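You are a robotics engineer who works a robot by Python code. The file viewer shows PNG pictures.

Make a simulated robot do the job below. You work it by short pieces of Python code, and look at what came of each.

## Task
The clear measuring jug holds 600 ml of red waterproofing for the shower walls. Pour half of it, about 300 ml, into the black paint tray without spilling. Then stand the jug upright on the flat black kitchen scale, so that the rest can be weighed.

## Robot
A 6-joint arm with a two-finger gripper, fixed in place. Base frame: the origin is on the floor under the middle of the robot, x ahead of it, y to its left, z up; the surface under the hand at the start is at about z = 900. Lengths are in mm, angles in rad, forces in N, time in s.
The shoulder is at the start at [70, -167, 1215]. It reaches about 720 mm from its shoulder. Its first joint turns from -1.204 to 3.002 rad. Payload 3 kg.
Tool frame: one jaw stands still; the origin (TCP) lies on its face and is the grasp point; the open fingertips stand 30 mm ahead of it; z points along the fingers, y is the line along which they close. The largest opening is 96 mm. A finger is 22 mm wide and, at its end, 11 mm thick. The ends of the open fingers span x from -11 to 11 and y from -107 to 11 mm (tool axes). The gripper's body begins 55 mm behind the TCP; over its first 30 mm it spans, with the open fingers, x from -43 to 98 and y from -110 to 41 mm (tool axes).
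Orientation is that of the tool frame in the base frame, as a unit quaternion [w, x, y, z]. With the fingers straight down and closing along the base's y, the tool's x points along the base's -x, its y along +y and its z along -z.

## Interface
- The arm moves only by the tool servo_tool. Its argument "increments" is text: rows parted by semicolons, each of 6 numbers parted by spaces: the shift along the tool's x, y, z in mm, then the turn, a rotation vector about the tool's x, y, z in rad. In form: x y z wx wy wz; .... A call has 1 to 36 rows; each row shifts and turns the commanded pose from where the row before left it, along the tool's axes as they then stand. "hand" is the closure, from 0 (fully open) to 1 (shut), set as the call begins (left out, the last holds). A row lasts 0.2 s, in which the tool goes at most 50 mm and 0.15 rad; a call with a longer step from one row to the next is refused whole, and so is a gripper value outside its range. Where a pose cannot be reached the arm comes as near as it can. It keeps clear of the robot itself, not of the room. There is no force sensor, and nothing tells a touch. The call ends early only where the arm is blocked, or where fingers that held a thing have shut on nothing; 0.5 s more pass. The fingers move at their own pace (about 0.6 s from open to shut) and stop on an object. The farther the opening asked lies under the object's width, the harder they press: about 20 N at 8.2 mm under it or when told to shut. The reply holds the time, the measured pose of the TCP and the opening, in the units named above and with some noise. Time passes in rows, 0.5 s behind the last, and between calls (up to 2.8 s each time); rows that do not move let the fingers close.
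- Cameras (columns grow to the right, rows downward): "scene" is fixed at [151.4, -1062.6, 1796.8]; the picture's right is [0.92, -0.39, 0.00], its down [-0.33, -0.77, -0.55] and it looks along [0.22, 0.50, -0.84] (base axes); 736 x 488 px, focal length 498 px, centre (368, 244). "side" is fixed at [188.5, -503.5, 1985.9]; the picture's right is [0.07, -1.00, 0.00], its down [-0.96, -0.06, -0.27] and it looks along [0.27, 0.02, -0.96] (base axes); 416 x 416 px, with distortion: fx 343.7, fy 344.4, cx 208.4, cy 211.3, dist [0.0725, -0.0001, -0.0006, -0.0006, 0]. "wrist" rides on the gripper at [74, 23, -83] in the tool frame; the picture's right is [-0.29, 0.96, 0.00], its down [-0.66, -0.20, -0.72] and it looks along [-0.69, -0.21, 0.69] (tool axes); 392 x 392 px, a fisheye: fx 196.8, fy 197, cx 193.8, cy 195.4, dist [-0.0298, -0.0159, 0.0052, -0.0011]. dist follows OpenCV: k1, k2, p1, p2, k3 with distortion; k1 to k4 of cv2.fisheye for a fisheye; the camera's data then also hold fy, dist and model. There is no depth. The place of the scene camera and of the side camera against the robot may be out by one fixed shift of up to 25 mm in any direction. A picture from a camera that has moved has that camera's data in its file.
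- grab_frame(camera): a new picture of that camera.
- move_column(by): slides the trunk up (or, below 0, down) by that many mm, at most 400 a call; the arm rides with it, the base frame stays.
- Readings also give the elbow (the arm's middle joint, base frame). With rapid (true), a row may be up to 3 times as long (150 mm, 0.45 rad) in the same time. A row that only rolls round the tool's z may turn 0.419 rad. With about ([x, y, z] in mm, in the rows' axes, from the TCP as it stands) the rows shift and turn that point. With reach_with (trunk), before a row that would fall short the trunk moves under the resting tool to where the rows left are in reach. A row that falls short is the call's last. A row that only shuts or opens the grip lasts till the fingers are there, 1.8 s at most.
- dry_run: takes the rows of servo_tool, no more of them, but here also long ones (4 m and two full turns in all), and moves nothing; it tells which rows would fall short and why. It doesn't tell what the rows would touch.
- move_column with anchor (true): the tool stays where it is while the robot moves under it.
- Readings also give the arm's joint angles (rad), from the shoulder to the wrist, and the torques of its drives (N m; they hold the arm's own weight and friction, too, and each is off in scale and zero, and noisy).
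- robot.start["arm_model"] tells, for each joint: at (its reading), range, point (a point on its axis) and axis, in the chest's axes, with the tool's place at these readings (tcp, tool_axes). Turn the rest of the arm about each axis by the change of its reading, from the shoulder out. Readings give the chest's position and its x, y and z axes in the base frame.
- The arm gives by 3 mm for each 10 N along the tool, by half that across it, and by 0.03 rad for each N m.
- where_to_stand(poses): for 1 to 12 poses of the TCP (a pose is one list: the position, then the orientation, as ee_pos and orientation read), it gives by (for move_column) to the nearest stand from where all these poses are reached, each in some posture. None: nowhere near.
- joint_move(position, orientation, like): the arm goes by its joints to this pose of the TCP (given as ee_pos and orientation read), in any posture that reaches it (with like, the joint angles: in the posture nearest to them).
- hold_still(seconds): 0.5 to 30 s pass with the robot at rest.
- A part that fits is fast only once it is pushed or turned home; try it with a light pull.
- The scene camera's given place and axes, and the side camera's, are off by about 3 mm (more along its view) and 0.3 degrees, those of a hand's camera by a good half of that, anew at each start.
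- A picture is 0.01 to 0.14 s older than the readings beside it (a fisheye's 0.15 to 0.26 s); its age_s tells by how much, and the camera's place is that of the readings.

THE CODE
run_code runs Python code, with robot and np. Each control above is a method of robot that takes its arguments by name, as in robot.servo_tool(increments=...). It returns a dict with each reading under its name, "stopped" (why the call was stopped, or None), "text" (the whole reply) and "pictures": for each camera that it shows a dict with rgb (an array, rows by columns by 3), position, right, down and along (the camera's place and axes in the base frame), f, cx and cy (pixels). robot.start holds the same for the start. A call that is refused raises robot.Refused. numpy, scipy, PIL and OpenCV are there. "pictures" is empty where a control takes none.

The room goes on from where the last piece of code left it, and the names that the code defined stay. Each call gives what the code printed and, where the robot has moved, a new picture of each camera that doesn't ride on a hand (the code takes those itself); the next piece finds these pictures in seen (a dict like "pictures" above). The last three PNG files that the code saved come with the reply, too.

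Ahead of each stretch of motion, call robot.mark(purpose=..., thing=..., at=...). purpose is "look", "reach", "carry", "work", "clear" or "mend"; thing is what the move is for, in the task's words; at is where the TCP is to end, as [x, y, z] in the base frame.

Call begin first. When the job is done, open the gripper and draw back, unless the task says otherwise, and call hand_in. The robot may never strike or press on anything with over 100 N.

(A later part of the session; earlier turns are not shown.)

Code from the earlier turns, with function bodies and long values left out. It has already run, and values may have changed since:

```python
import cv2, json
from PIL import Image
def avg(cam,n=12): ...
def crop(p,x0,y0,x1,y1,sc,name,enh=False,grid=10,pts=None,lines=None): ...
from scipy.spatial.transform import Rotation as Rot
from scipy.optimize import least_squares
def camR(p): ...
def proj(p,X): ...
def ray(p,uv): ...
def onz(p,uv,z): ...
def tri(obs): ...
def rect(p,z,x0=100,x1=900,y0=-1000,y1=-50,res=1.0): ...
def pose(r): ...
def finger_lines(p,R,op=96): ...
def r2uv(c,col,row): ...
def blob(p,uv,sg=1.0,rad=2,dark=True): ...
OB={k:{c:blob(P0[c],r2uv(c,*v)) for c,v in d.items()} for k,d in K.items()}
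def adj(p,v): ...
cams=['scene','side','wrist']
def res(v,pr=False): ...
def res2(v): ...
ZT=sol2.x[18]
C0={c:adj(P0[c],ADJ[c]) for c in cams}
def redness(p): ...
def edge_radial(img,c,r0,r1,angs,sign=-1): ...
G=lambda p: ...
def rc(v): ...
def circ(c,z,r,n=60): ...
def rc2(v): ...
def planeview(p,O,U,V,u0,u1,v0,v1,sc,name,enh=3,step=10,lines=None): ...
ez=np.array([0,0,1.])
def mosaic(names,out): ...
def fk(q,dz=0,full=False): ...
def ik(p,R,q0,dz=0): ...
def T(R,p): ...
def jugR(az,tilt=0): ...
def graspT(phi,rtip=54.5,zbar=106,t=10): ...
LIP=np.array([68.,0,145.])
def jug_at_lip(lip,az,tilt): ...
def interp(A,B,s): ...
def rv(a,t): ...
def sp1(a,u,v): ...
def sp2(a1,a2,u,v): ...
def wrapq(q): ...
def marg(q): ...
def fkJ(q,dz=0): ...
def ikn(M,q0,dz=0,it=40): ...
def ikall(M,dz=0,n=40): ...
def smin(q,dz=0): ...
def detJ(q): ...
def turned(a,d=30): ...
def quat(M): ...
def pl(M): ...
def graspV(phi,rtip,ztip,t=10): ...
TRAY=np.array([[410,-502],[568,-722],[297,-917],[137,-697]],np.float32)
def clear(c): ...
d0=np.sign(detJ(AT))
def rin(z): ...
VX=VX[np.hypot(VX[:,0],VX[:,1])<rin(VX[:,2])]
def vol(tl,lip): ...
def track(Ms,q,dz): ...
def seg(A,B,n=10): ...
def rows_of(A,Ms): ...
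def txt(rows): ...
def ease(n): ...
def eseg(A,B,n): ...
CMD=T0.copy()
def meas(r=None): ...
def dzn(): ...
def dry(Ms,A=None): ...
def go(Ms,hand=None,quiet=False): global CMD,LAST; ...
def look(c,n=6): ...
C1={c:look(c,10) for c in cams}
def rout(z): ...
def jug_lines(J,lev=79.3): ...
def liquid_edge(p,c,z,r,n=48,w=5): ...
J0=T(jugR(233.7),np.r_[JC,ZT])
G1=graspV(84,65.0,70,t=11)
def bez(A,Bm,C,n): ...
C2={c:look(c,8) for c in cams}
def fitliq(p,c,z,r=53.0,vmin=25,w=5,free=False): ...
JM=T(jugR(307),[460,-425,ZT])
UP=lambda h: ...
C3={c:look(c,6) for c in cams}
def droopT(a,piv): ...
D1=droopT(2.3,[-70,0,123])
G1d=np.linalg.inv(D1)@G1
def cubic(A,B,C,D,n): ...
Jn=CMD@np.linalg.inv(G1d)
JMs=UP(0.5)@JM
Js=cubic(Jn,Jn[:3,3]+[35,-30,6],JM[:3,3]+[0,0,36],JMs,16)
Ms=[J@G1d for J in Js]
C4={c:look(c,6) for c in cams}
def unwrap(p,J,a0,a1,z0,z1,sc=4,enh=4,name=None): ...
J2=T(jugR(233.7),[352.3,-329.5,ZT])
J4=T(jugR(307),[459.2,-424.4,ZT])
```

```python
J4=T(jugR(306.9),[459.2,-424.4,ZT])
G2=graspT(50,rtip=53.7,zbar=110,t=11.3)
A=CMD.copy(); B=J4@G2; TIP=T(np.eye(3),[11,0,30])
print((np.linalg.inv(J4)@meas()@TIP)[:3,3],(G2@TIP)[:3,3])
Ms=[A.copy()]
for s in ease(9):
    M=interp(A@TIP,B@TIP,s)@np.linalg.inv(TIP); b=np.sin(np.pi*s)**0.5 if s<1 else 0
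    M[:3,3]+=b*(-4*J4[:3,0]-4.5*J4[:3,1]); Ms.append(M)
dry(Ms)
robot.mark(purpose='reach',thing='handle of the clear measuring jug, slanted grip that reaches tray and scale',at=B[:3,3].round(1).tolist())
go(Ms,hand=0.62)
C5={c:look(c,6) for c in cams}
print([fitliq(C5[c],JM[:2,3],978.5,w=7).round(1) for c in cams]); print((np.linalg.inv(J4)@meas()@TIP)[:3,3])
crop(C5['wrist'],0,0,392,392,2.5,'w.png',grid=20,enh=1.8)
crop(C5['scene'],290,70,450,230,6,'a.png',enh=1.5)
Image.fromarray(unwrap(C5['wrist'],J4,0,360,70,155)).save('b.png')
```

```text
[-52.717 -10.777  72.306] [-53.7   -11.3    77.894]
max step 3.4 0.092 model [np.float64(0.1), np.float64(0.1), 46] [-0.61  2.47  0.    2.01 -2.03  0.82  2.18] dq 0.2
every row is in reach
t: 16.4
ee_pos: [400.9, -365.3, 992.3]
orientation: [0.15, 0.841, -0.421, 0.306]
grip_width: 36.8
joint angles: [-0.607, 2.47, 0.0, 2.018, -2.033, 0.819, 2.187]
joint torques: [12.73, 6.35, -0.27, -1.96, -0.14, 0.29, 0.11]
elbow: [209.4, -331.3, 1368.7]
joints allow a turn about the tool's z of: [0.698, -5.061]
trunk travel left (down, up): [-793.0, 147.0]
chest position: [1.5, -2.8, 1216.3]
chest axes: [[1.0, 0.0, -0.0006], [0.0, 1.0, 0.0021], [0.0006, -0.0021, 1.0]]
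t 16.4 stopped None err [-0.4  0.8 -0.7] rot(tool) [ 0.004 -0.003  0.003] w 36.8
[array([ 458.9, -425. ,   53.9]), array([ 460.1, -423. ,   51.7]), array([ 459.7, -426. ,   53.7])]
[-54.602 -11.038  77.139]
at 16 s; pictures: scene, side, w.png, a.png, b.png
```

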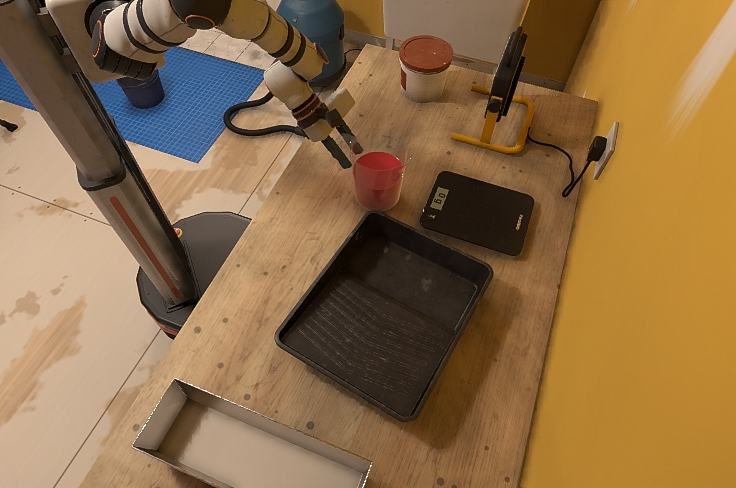

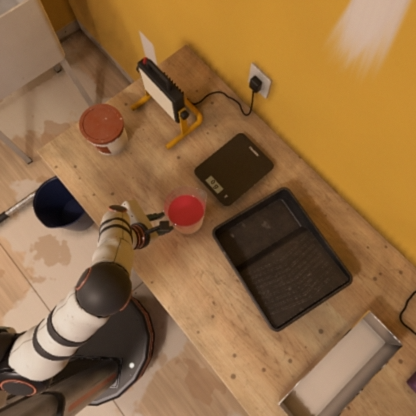

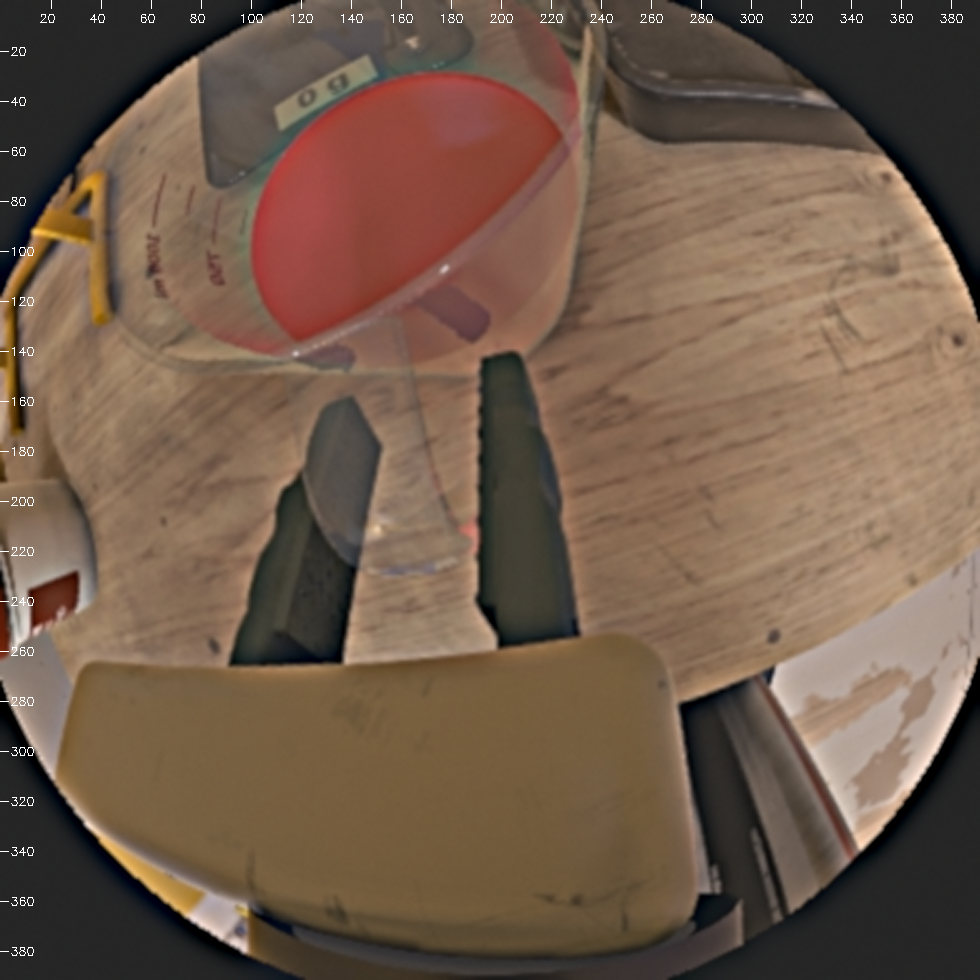

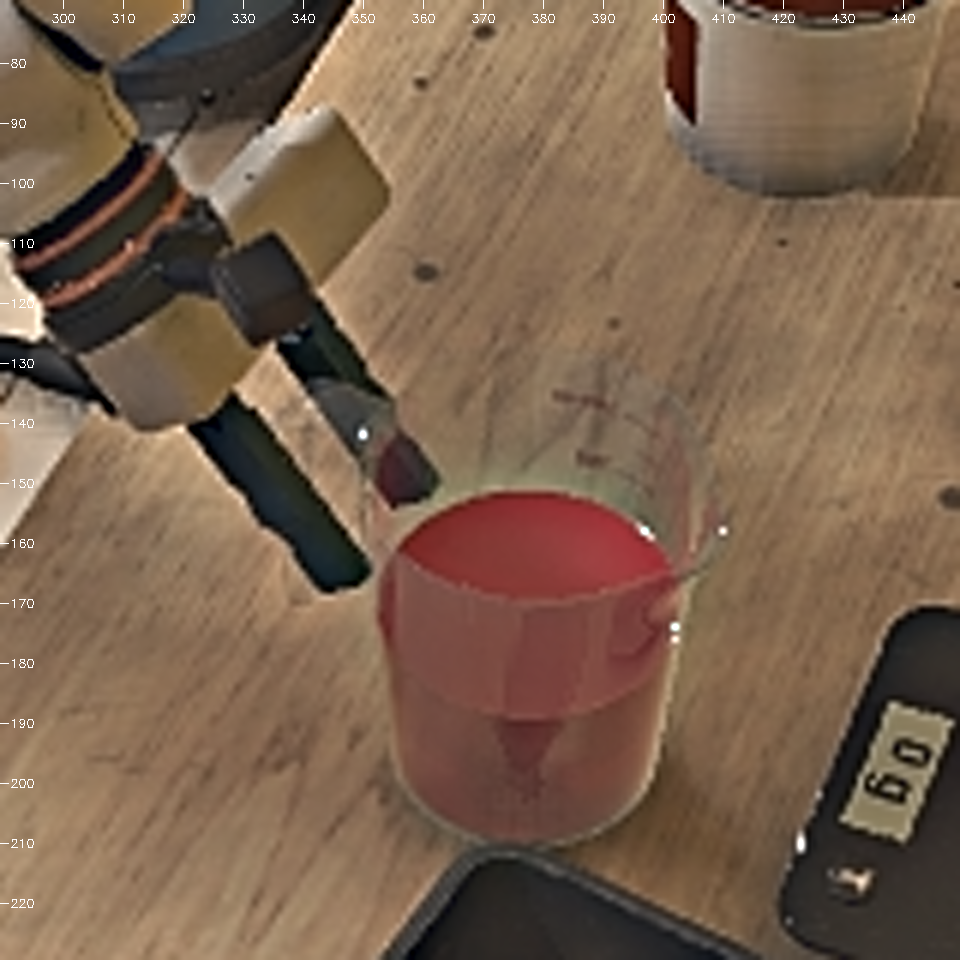

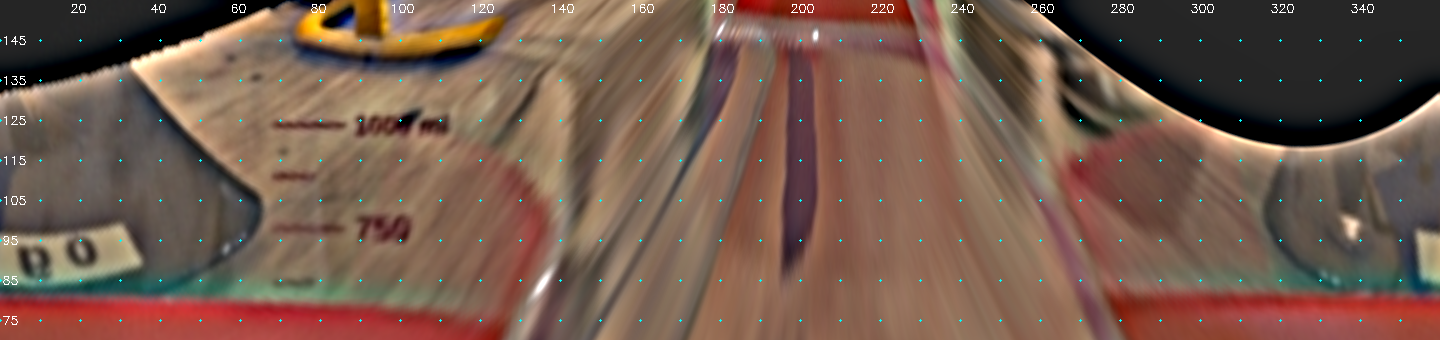

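```python
go([T(np.eye(3),J4[:3,0]*2.4+[0,0,.5])@CMD],quiet=True)
go([CMD.copy()],hand=1)
C6={c:look(c,10) for c in cams}; M6=meas()
print([fitliq(C6[c],JM[:2,3],978.5,w=7).round(1) for c in cams]); print((np.linalg.inv(J4)@meas()@TIP)[:3,3])
crop(C6['wrist'],0,0,392,392,2.5,'w.png',grid=20,enh=1.8)
crop(C6['scene'],290,70,450,230,6,'a.png',enh=1.5)
```

```text
t 17.1 stopped None err [-3.   1.1  1.3] rot(tool) [-0.001 -0.002 -0.001] w 36.8
t: 18.1
ee_pos: [399.4, -366.7, 994.8]
orientation: [0.153, 0.842, -0.42, 0.303]
grip_width: 22.1
joint angles: [-0.606, 2.466, 0.0, 2.009, -2.021, 0.822, 2.166]
joint torques: [11.92, 6.65, -0.41, -2.31, -0.5, 0.11, 0.24]
elbow: [210.2, -330.7, 1369.0]
joints allow a turn about the tool's z of: [0.698, -5.061]
trunk travel left (down, up): [-793.0, 147.0]
chest position: [0.8, -2.1, 1214.6]
chest axes: [[1.0, -0.0001, 0.0], [0.0001, 1.0, 0.0019], [0.0, -0.0019, 1.0]]
t 18.1 stopped None err [-3.3  1.3  1.3] rot(tool) [-0.002 -0.006 -0.002] w 22.1
[array([ 458.6, -425.9,   54.1]), array([ 459.9, -423.4,   51.7]), array([ 461.1, -426.2,   53.9])]
[-54.428 -13.22   79.56 ]
at 18 s; pictures: scene, side, w.png, a.png
```

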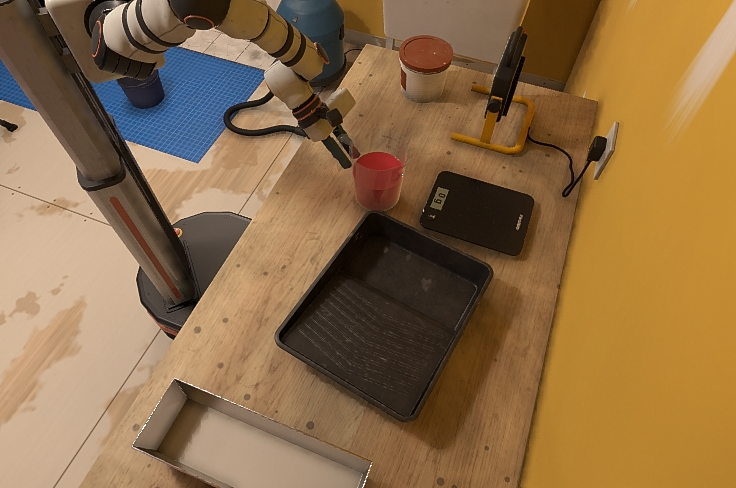

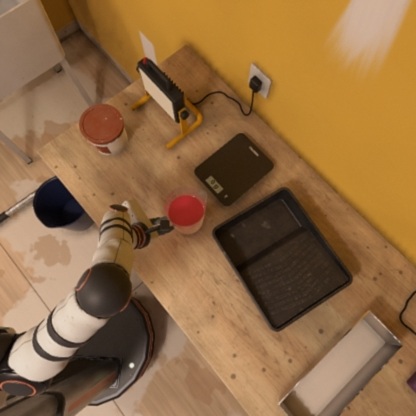

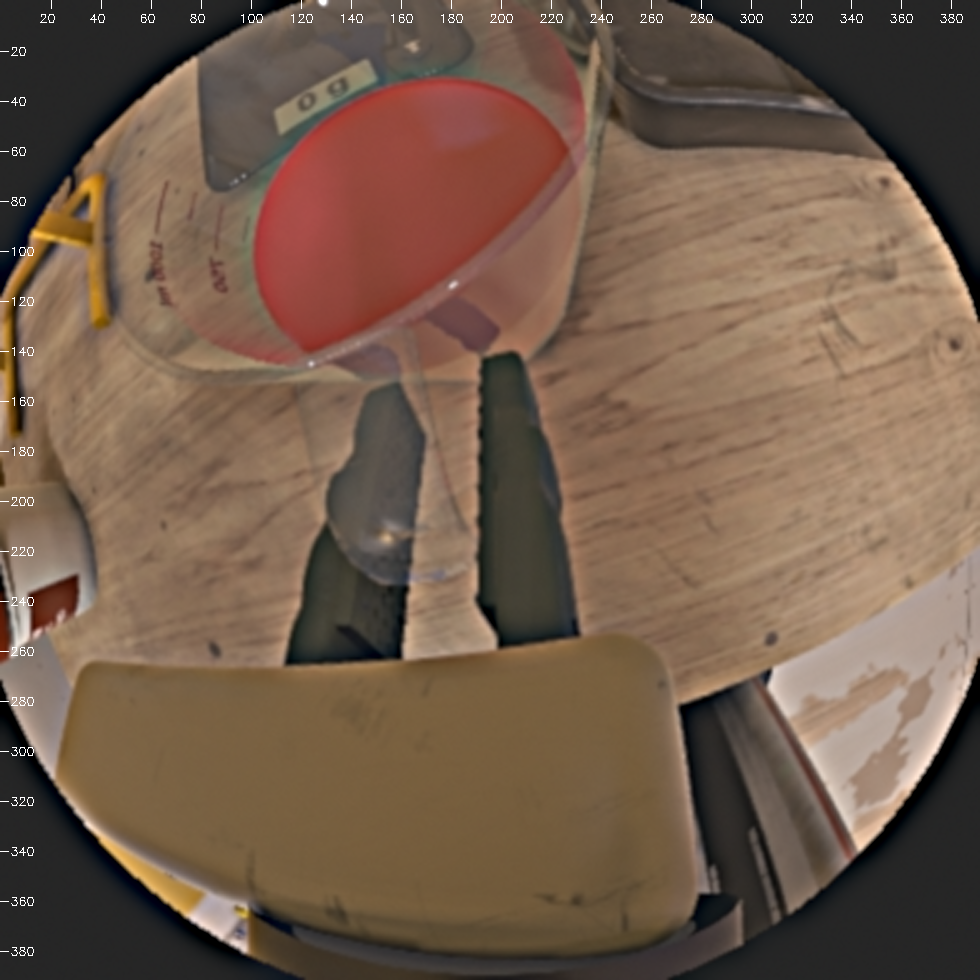

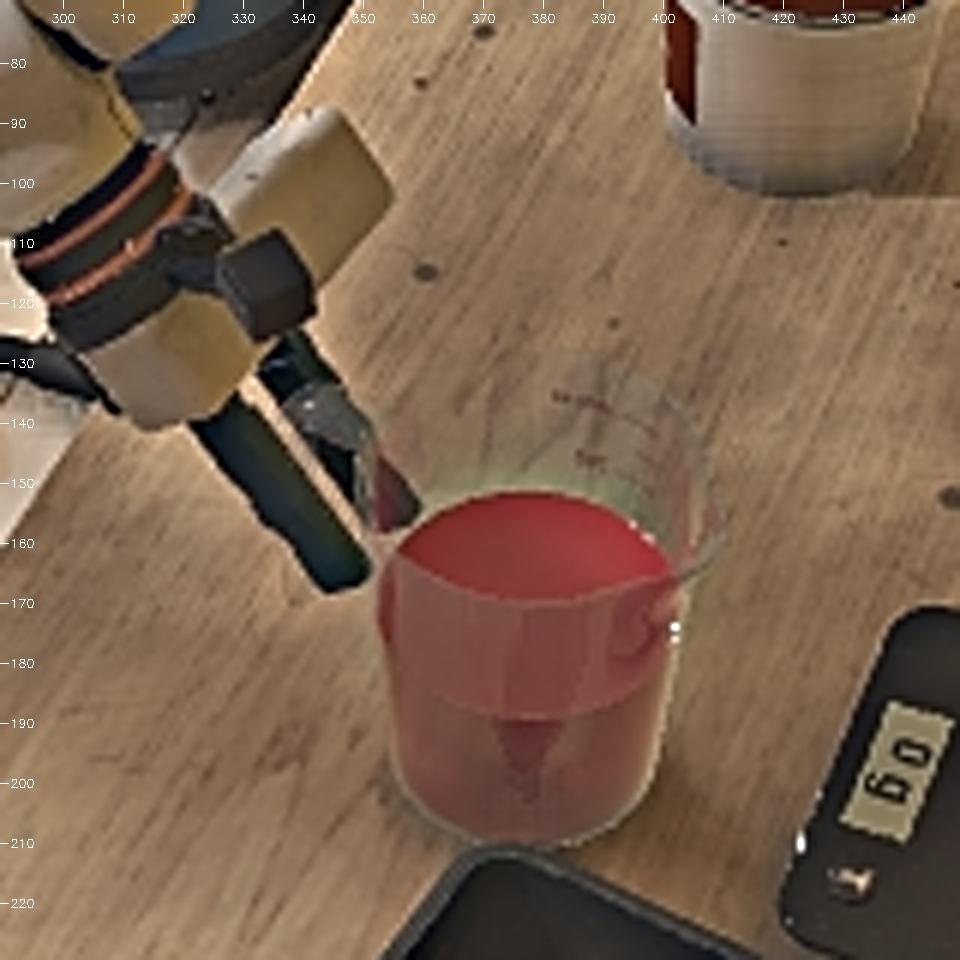

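```python
from scipy.spatial import cKDTree
tp=[]
for a,b in zip(TRAY,np.roll(TRAY,-1,0)):
    for s in np.linspace(0,1,120):
        for ins in (0,0.06):
            xy=(a*(1-s)+b*s)*(1-ins)+TRAY.mean(0)*ins
            for z in (966,950,930,910): tp.append([*xy,z])
KT=cKDTree(np.array(tp))
JP=np.vstack([circ((0,0),z,rout(z),72) for z in np.arange(0,146,5)]+[circ((0,0),0,r,40) for r in (0,12,24,36)]+[[[69.5,0,145]]])
def jclear(J): Wp=JP@J[:3,:3].T+J[:3,3]; return round(float(KT.query(Wp)[0].min()),1),round(float(Wp[:,2].min()),1)
G2e=graspT(47,rtip=53.7,zbar=108,t=11.3)
for lip,azp in [((400,-588),275),((410,-590),270),((420,-600),272),((430,-600),265),((400,-588),268)]:
    print(lip,azp); q=np.array([-.4,2.0,0,1.3,-1.2,1.4,1.0])
    for tl in (30,40,45,50,55,60,66):
        z=995
        while jclear(jug_at_lip([*lip,z],azp,tl))[0]<15: z+=1
        J=jug_at_lip([*lip,z],azp,tl); q,e=ikn(J@G2e,q); print('   ',tl,z,jclear(J),q.round(2),round(e,1),round(marg(q),2),round(smin(q)*np.sign(detJ(q))*d0))
```

```text
(400, -588) 275
    30 1094 (15.5, 978.4) [-0.1   2.03  0.    1.49 -1.34  1.47  1.43] 0.0 0.54 51
    40 1058 (15.1, 959.8) [-0.15  1.97  0.    1.35 -1.2   1.5   1.28] 0.0 0.51 48
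    45 1044 (15.4, 955.6) [-0.2   1.97  0.    1.26 -1.1   1.51  1.19] 0.0 0.49 48
    50 1032 (15.7, 954.1) [-0.27  1.97  0.    1.15 -0.99  1.54  1.09] 0.0 0.47 48
    55 1021 (15.5, 954.2) [-0.36  1.99  0.    1.04 -0.86  1.57  0.99] 0.0 0.43 47
    60 1011 (15.3, 955.8) [-0.49  2.02  0.    0.9  -0.7   1.63  0.87] 0.0 0.38 44
    66 1000 (15.0, 959.3) [-0.7   2.06  0.    0.68 -0.48  1.74  0.72] 0.0 0.27 35
(410, -590) 270
    30 1097 (15.5, 981.4) [-0.28  2.18  0.    1.37 -1.15  1.37  1.45] 0.0 0.39 65
    40 1065 (15.3, 966.8) [-0.32  2.11  0.    1.24 -1.01  1.42  1.29] 0.0 0.45 59
    45 1050 (15.4, 961.6) [-0.36  2.09  0.    1.16 -0.93  1.45  1.21] 0.0 0.47 56
    50 1037 (15.6, 959.1) [-0.42  2.08  0.    1.06 -0.83  1.49  1.12] 0.0 0.49 52
    55 1025 (15.0, 958.2) [-0.5   2.08  0.    0.95 -0.71  1.54  1.02] 0.0 0.47 48
    60 1015 (15.2, 959.8) [-0.61  2.09  0.    0.81 -0.56  1.61  0.91] 0.1 0.39 43
    66 1004 (15.3, 963.3) [-0.83  2.11  0.    0.57 -0.34  1.75  0.77] 0.0 0.25 29
(420, -600) 272
    30 1097 (15.5, 981.4) [-0.31  2.18  0.    1.32 -1.14  1.36  1.37] 0.0 0.39 64
    40 1075 (15.2, 976.8) [-0.36  2.14  0.    1.16 -0.97  1.43  1.2 ] 0.0 0.42 58
    45 1058 (15.2, 969.6) [-0.41  2.13  0.    1.07 -0.87  1.46  1.11] 0.0 0.44 55
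    50 1044 (15.5, 966.1) [-0.49  2.12  0.    0.97 -0.76  1.51  1.02] 0.0 0.45 51
    55 1031 (15.3, 964.2) [-0.59  2.12  0.    0.84 -0.63  1.57  0.91] 0.0 0.43 45
    60 1020 (15.6, 964.8) [-0.74  2.13  0.    0.66 -0.47  1.67  0.8 ] 0.0 0.34 36
    66 1007 (15.0, 966.3) [-1.21  2.18  0.    0.15 -0.06  1.96  0.63] 0.7 -0.05 -2
(430, -600) 265
    30 1094 (15.5, 978.4) [-0.5   2.31  0.    1.17 -0.95  1.32  1.41] 0.0 0.25 65
    40 1063 (15.0, 964.8) [-0.55  2.24  0.    1.04 -0.8   1.37  1.26] 0.1 0.32 58
    45 1048 (15.4, 959.6) [-0.59  2.22  0.    0.96 -0.7   1.41  1.17] 0.0 0.35 53
    50 1034 (15.0, 956.1) [-0.66  2.2   0.    0.86 -0.6   1.46  1.08] 0.0 0.37 48
    55 1023 (15.6, 956.2) [-0.75  2.19  0.    0.73 -0.47  1.54  0.98] 0.1 0.38 40
    60 1012 (15.5, 956.8) [-0.9   2.19  0.    0.55 -0.3   1.66  0.88] 0.0 0.25 28
    66 1000 (15.1, 959.3) [-1.42  2.21  0.   -0.05  0.15  2.    0.75] 11.6 -0.27 -19
(400, -588) 268
    30 1096 (15.2, 980.4) [-0.26  2.17  0.    1.39 -1.17  1.39  1.5 ] 0.0 0.4 64
    40 1062 (15.0, 963.8) [-0.29  2.09  0.    1.27 -1.05  1.43  1.35] 0.1 0.48 58
    45 1048 (15.6, 959.6) [-0.32  2.06  0.    1.19 -0.97  1.45  1.27] 0.0 0.5 55
    50 1035 (15.3, 957.1) [-0.37  2.05  0.    1.1  -0.87  1.49  1.18] 0.0 0.52 52
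    55 1024 (15.6, 957.2) [-0.44  2.04  0.    1.   -0.76  1.53  1.08] 0.0 0.47 48
    60 1014 (15.6, 958.8) [-0.54  2.05  0.    0.87 -0.63  1.6   0.98] 0.0 0.41 44
    66 1003 (15.5, 962.3) [-0.73  2.07  0.    0.67 -0.42  1.71  0.84] 0.0 0.3 35
at 18 s; pictures: none, as the robot has not moved
```

```python
LP=np.array([408,-592.]); AZP=277
robot.mark(purpose='carry',thing='clear measuring jug, to the well of the black paint tray',at=(jug_at_lip([*LP,1072],AZP,38)@G2e)[:3,3].round(1).tolist())
B=T(jugR(305),[459,-430,ZT+55])@np.linalg.inv(J4)@CMD
Ms=eseg(CMD,B,7); dry(Ms); go(Ms)
C7={c:look(c,10) for c in cams}; M7=meas()
J7=M7@np.linalg.inv(G2e)
crop(C7['wrist'],0,0,392,392,2.5,'w.png',grid=20,enh=1.8)
crop(C7['scene'],290,50,450,220,6,'a.png',enh=1.5,lines=[proj(C7['scene'],l) for l in jug_lines(J7)])
crop(C7['side'],130,170,230,260,9,'b.png',enh=2,lines=[proj(C7['side'],l) for l in jug_lines(J7)])
```

```text
max step 11.7 0.007 model [np.float64(0.0), np.float64(0.12), 47] [-0.37  2.33  0.    2.   -1.87  0.96  1.88] dq 0.06
every row is in reach
t: 20.1
ee_pos: [404.0, -370.2, 1048.0]
orientation: [0.158, 0.836, -0.434, 0.297]
grip_width: 22.1
joint angles: [-0.368, 2.349, 0.0, 2.011, -1.848, 0.958, 1.878]
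joint torques: [16.42, 9.66, -0.35, -4.5, -1.7, 0.6, 0.27]
elbow: [158.8, -352.2, 1378.5]
joints allow a turn about the tool's z of: [1.047, -4.887]
trunk travel left (down, up): [-793.0, 147.0]
chest position: [1.9, -4.7, 1214.6]
chest axes: [[1.0, 0.0, -0.0018], [0.0, 1.0, 0.0031], [0.0018, -0.0031, 1.0]]
t 20.1 stopped None err [-0.4  1.6 -0.5] rot(tool) [-0.005 -0.012 -0.004] w 22.1
at 20 s; pictures: scene, side, w.png, a.png, b.png
```

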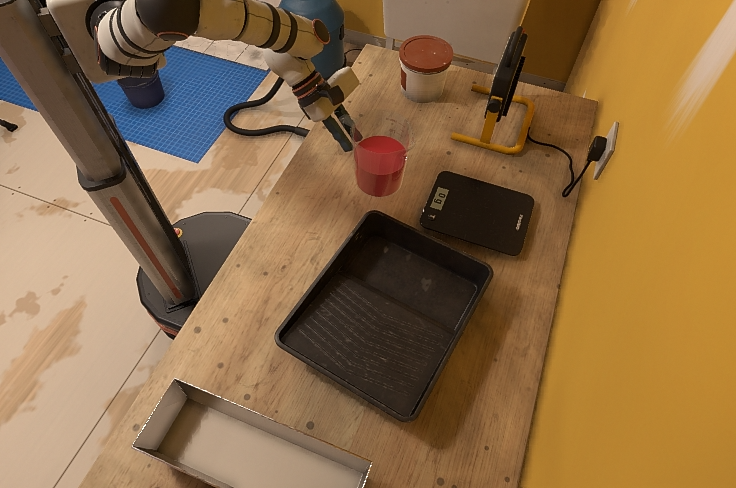

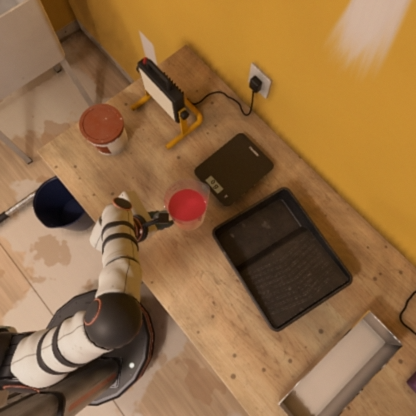

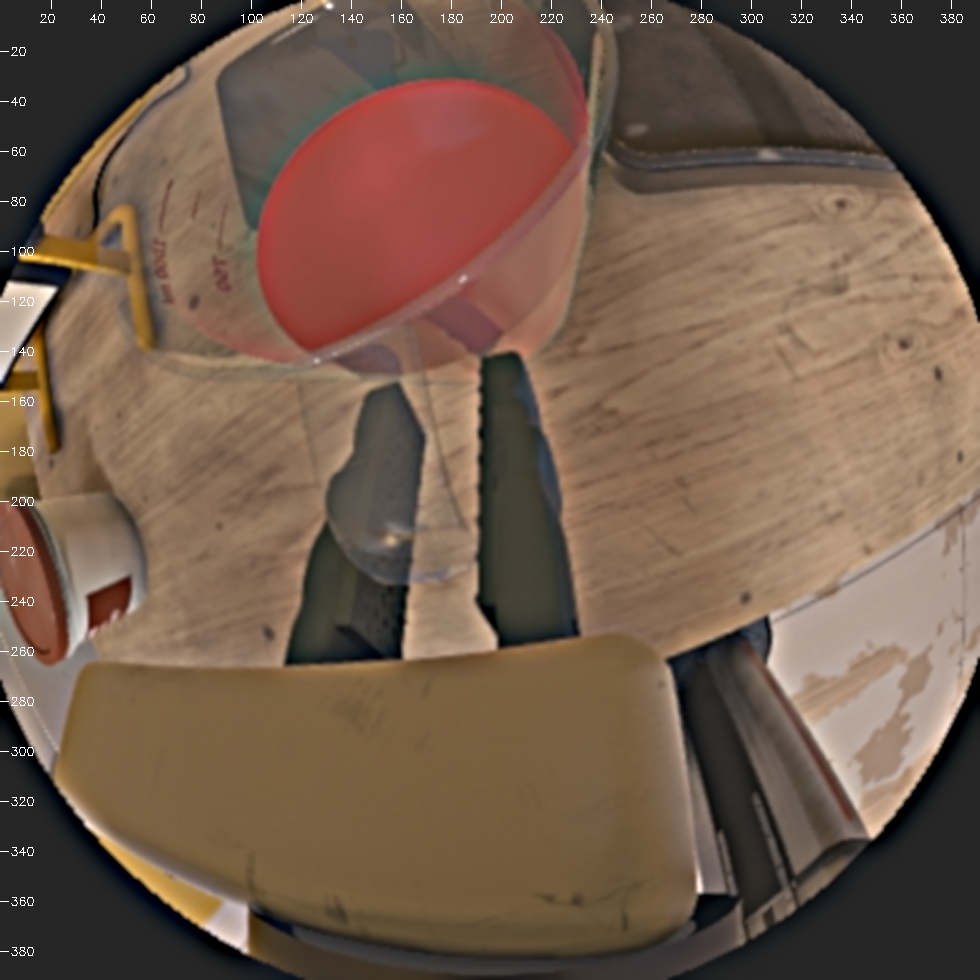

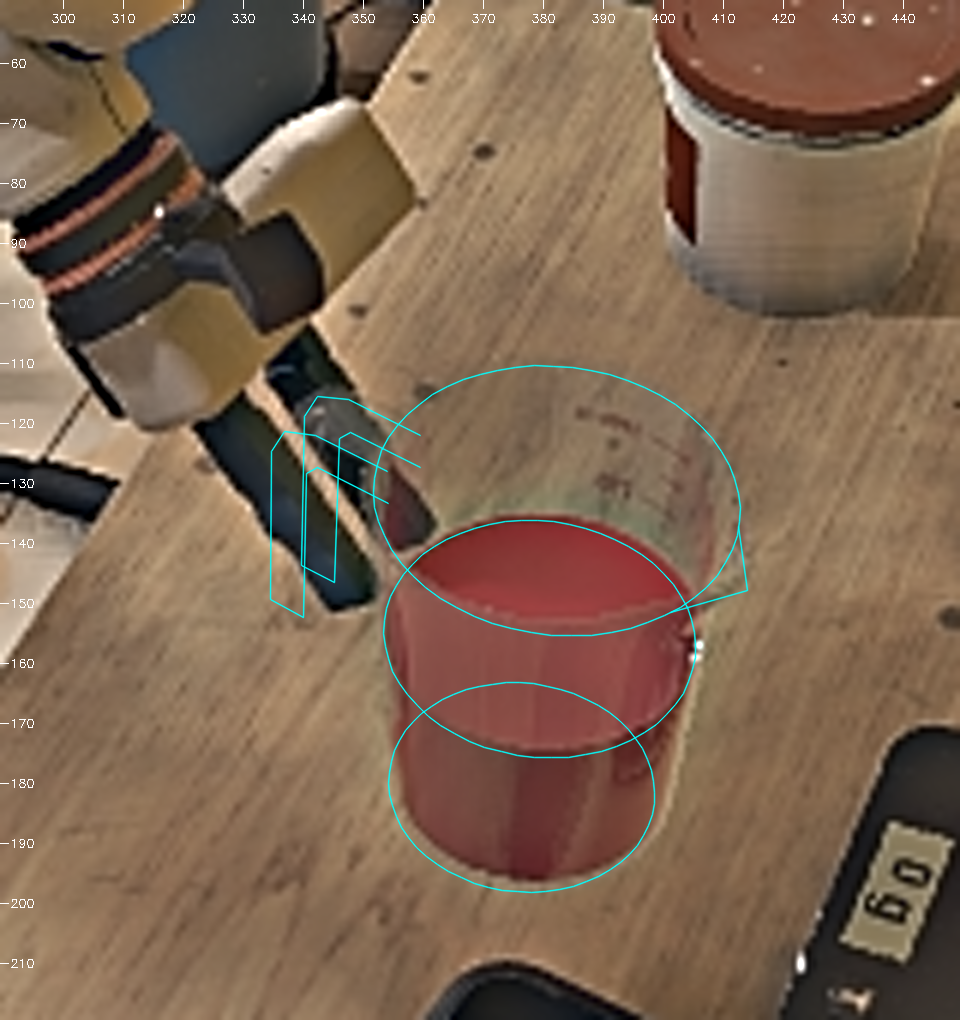

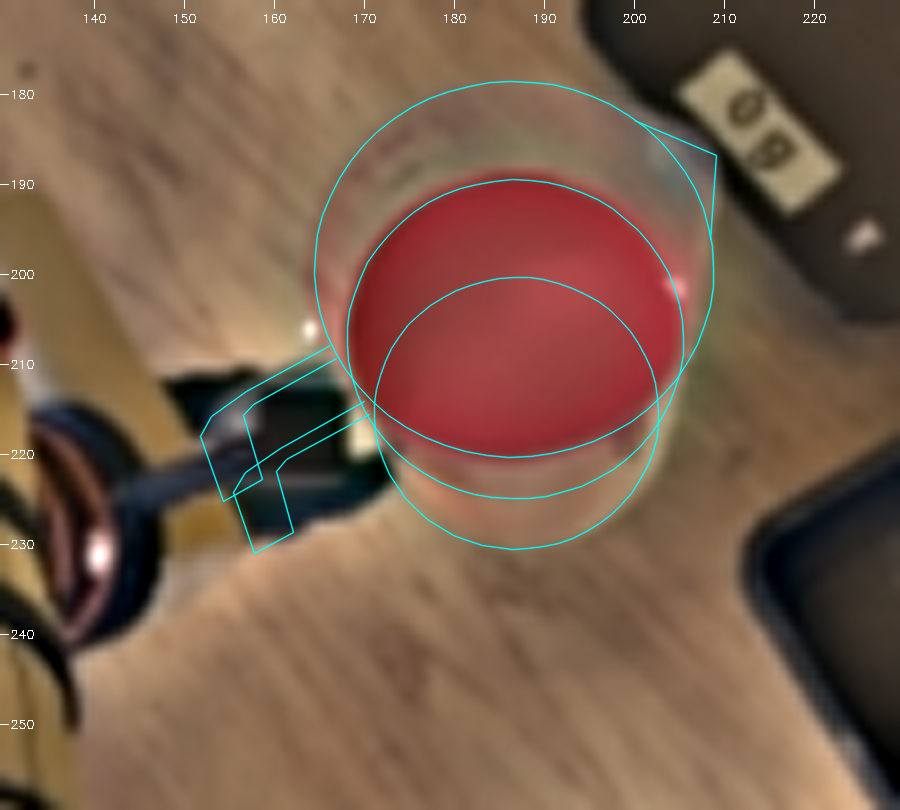

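```python
def camT(p): return T(camR(p).T,p['position'])
p=C6['wrist']; e=liquid_edge(p,[460.5,-426],978.5,53.5,n=90,w=4)
P_=(onz(p,e,978.5)-[460.5,-426,0])@J4[:3,:3]; an=np.degrees(np.arctan2(P_[:,1],P_[:,0])); e=e[(an>-75)&(an<115)]
s=least_squares(lambda v:np.linalg.norm(onz(p,e,v[2])[:,:2]-v[:2],axis=1)-52.9,[460,-426,978.5],loss='soft_l1',f_scale=.3); print(s.x,np.abs(s.fun).mean())
J6=T(jugR(307.5),[s.x[0],s.x[1],s.x[2]-79.3])
CJ=np.linalg.inv(camT(p))@J6
J7=camT(C7['wrist'])@CJ
Image.fromarray(np.vstack([unwrap(C6['wrist'],J6,-80,280,70,155),unwrap(C7['wrist'],J7,-80,280,70,155)])).save('b.png')
crop(C7['wrist'],30,0,270,250,4,'w.png',grid=20,enh=1.8,lines=[proj(C7['wrist'],l) for l in jug_lines(J7)])
crop(C7['scene'],290,50,450,220,6,'a.png',enh=1.5,lines=[proj(C7['scene'],l) for l in jug_lines(J7)])
print(np.linalg.inv(J6)@M6, Rot.from_matrix(J7[:3,:3]).as_euler('ZYX',degrees=True),J7[:3,3])
```

```text
[ 459.059 -425.106  981.452] 0.23636606529765763
[[  0.77   -0.01    0.638 -82.655]
 [ -0.006  -1.     -0.009 -11.775]
 [  0.638   0.003  -0.77   92.648]
 [  0.      0.      0.      1.   ]] [-54.432   0.501  -0.178] [ 458.231 -429.648  954.283]
at 20 s; pictures: b.png, w.png, a.png
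```

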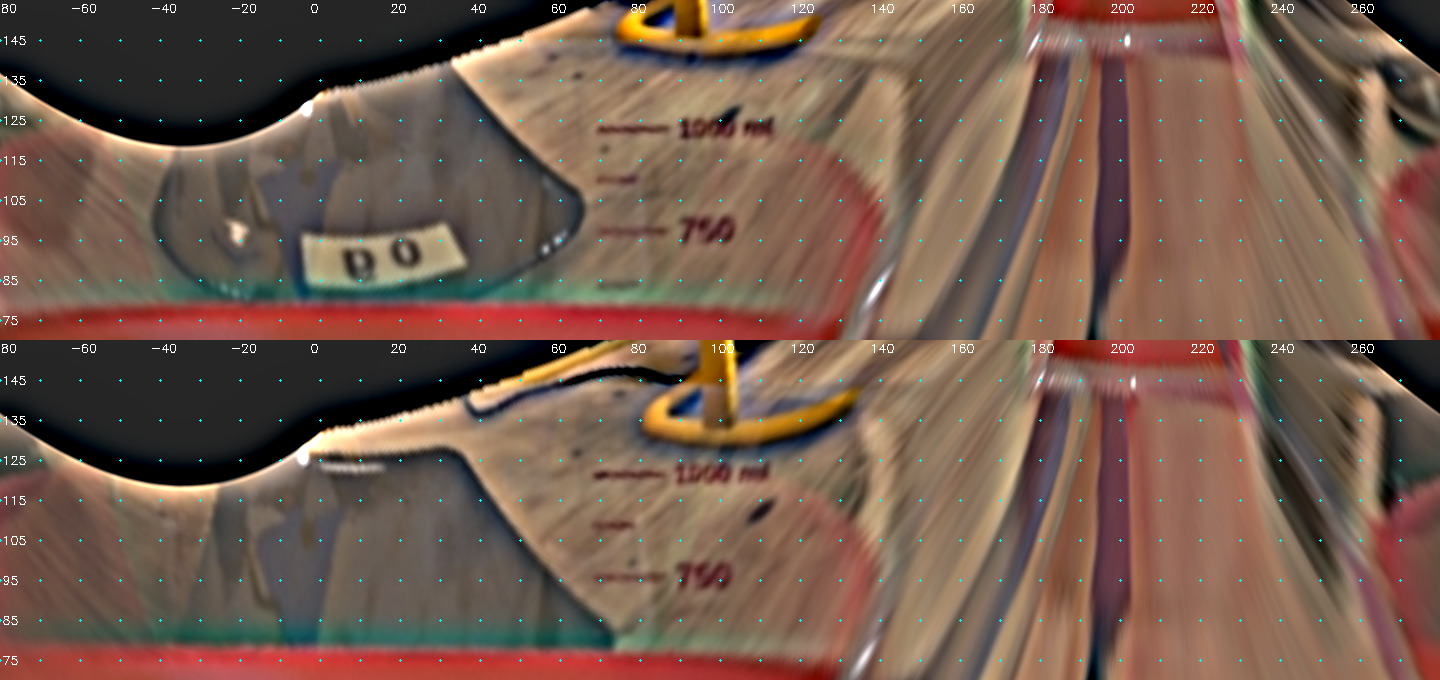

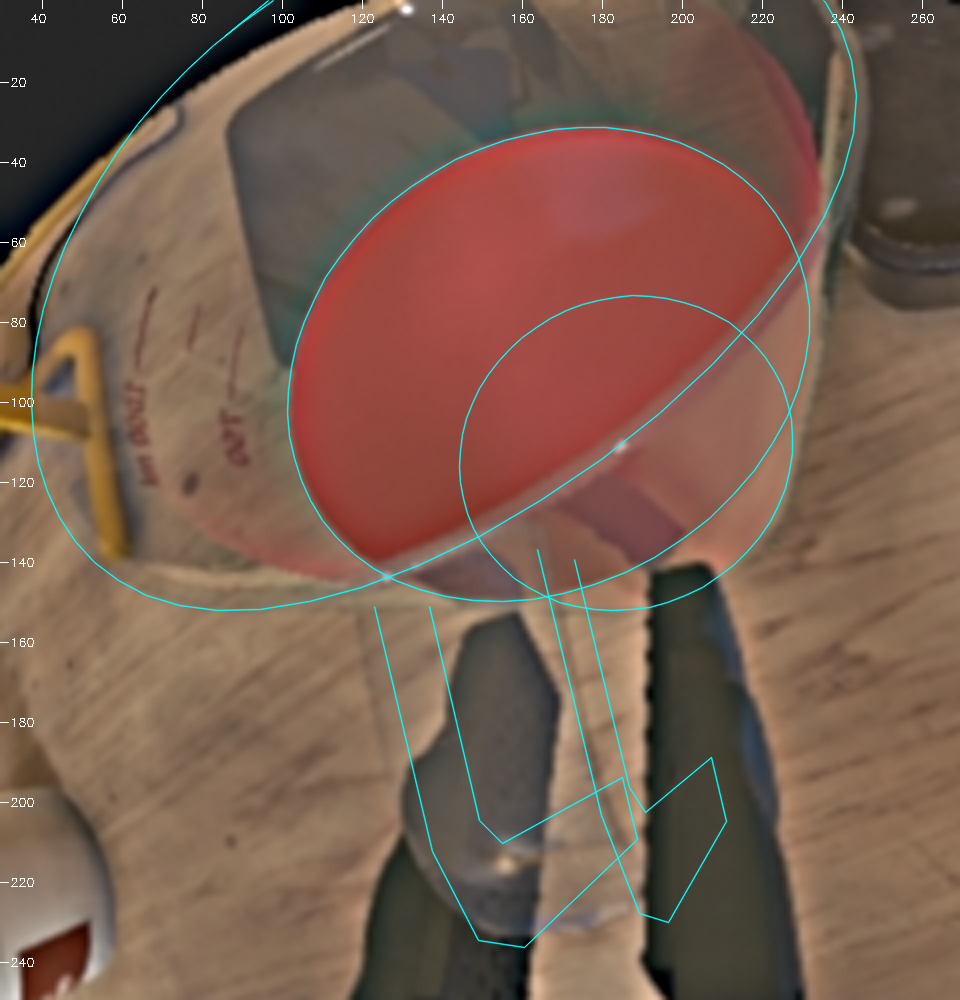

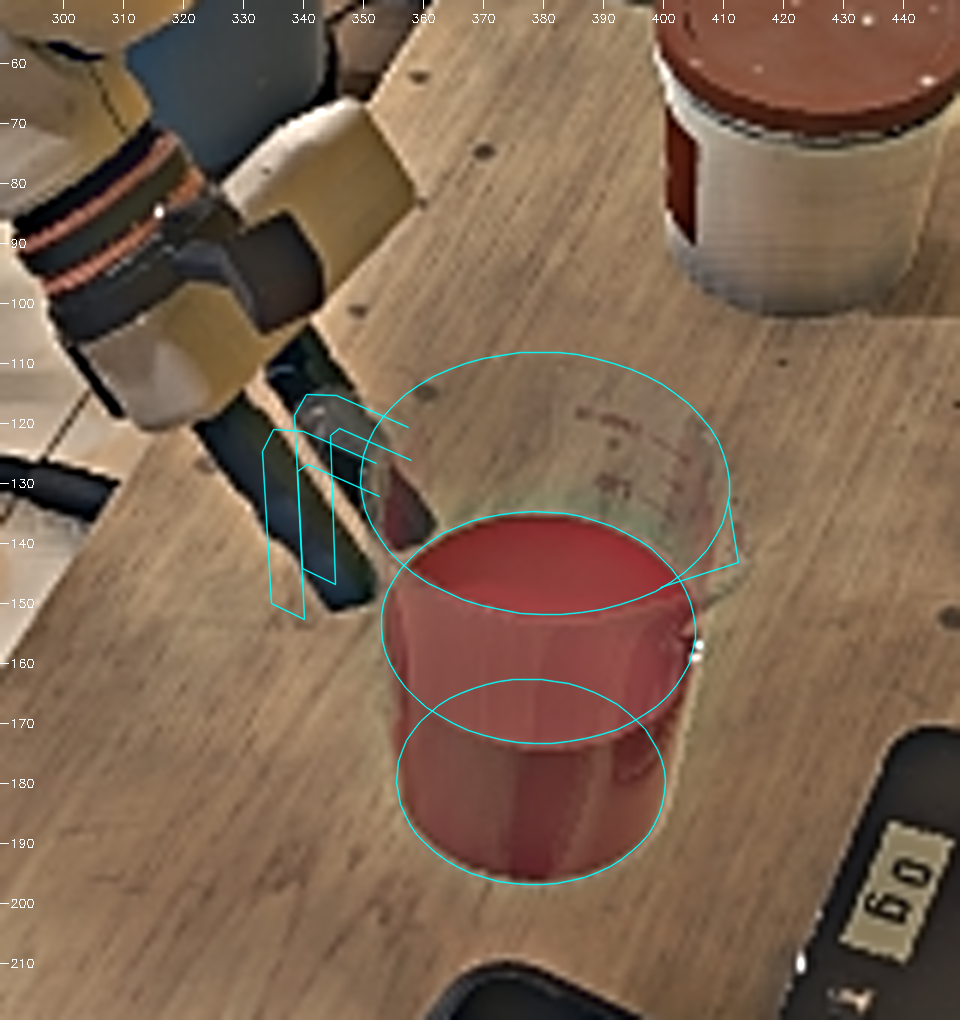

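```python
D2=droopT(0.9,[-92,0,105])@UP(-0.5)
CJ=np.linalg.inv(camT(C6['wrist']))@J6@D2
GH=np.linalg.inv(J6@D2)@M6
TL=[30,38,40,45,50,55,60,66]; ZL=[]
for tl in TL:
    z=1000
    while jclear(jug_at_lip([*LP,z],AZP,tl))[0]<16: z+=1
    ZL.append(z)
print(ZL); zpoly=np.polyfit(TL[1:],ZL[1:],2)
def PJ(tl): return jug_at_lip([*LP,np.polyval(zpoly,tl)],AZP,tl)
Jn=CMD@np.linalg.inv(GH); Je=PJ(38); print(Jn[:3,3],Je[:3,3])
Js=[]
e0=Rot.from_matrix(Jn[:3,:3]).as_euler('ZYX',degrees=True); e1=Rot.from_matrix(Je[:3,:3]).as_euler('ZYX',degrees=True)
for s in ease(16):
    sy=1-(1-s)**1.7; R=Rot.from_euler('ZYX',e0+(e1-e0)*[sy,s,s],degrees=True).as_matrix()
    pos=Jn[:3,3]+(Je[:3,3]-Jn[:3,3])*[s**1.4,s,1-(1-s)**2]; Js.append(T(R,pos))
print([jclear(J)[0] for J in Js]); Ms=[J@GH for J in Js]; dry(Ms+[PJ(t)@GH for t in np.linspace(39,66,12)])
```

```text
[1097, 1072, 1065, 1050, 1037, 1026, 1015, 1004]
[ 461.681 -431.041  954.399] [ 390.59  -450.209  999.128]
[38.5, 37.8, 36.2, 34.0, 31.3, 28.0, 24.9, 21.9, 19.4, 17.4, 16.1, 15.6, 15.3, 15.5, 15.6, 15.7]
max step 10.7 0.081 model [np.float64(0.1), np.float64(0.15), 24] [-0.9   2.11  0.    0.49 -0.33  1.86  0.61] dq 0.14
every row is in reach
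at 20 s; pictures: scene, side
```

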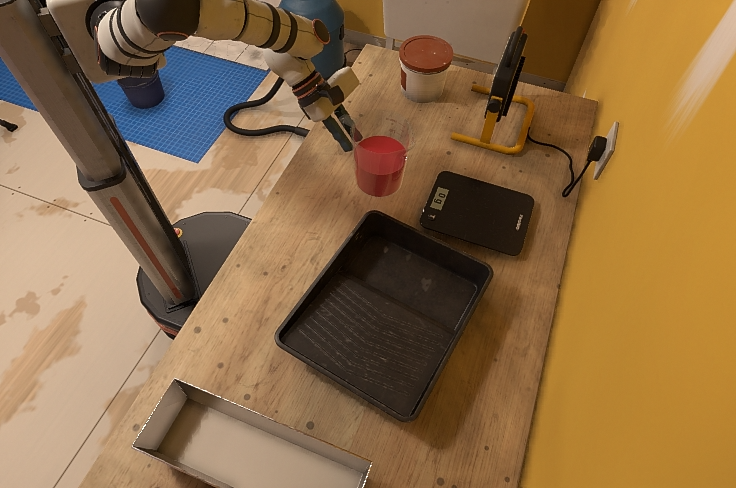

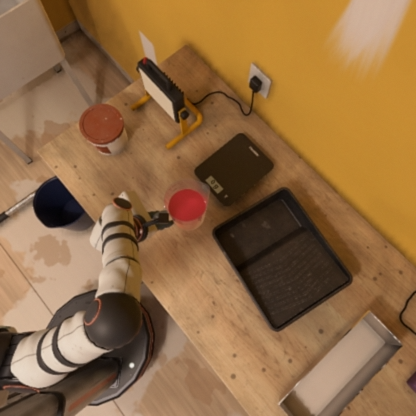

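```python
go(Ms)
def level_for(V,n): return np.partition(VX@n,int(V*1000))[int(V*1000)]
def outline(n,h,N=120):
    a=np.linspace(-np.pi,np.pi,N); c,s=np.cos(a),np.sin(a); k=n[0]*c+n[1]*s; r0=rin(0)
    z=(h-k*r0)/(n[2]+0.07*k); r=rin(z); P=np.stack([r*c,r*s,z],-1); P=P[z>=3]
    return np.vstack([P,np.linspace(P[-1],P[0],12)])
def status(Vs,n=6):
    global CC,JN
    CC={c:look(c,n) for c in cams}; JN=camT(CC['wrist'])@CJ; nn=JN[2,:3]
    print('jug ypr',Rot.from_matrix(JN[:3,:3]).as_euler('ZYX',degrees=True),'lip',JN[:3,:3]@LIP+JN[:3,3])
    Ls=[outline(nn,level_for(V,nn))@JN[:3,:3].T+JN[:3,3] for V in Vs]
    for c,nm in zip(cams,['a.png','b.png','w.png']):
        if c=='wrist': box=(50,0,260,170); sc=3.7
        else:
            u=proj(CC[c],JN[:3,:3]@[20,0,110]+JN[:3,3]).astype(int); h=75 if c=='scene' else 55; box=(u[0]-h,u[1]-h,u[0]+h,u[1]+h); sc=380/h
        crop(CC[c],*box,sc,'t1.png',grid=20,enh=1.5); crop(CC[c],*box,sc,'t2.png',grid=20,enh=1.5,lines=[proj(CC[c],l) for l in Ls],pts=proj(CC[c],np.vstack([jug_lines(JN,0)[i] for i in (0,1,4)])))
        mosaic(['t1.png','t2.png'],'_'+nm)
    for nm in ['a.png','b.png','w.png']: Image.open('_'+nm).save(nm)
status([600])
```

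```text
t: 24.0
ee_pos: [376.9, -443.1, 1123.2]
orientation: [0.017, 0.745, -0.666, 0.013]
grip_width: 22.1
joint angles: [-0.157, 2.004, 0.0, 1.332, -1.162, 1.508, 1.244]
joint torques: [14.53, 15.68, -0.3, -2.85, 1.12, -0.39, 0.06]
elbow: [113.0, -403.8, 1321.0]
joints allow a turn about the tool's z of: [1.745, -4.189]
trunk travel left (down, up): [-793.0, 147.0]
chest position: [1.6, -4.0, 1214.5]
chest axes: [[1.0, 0.0, -0.0014], [0.0, 1.0, 0.0041], [0.0014, -0.0041, 1.0]]
t 24.0 stopped None err [-1.1  1.1 -0.2] rot(tool) [ 0.001 -0.003  0.004] w 22.1
jug ypr [-83.231  38.215   0.033] lip [ 406.04  -589.225 1071.326]
at 25 s; pictures: scene, side, a.png, b.png, w.png
```

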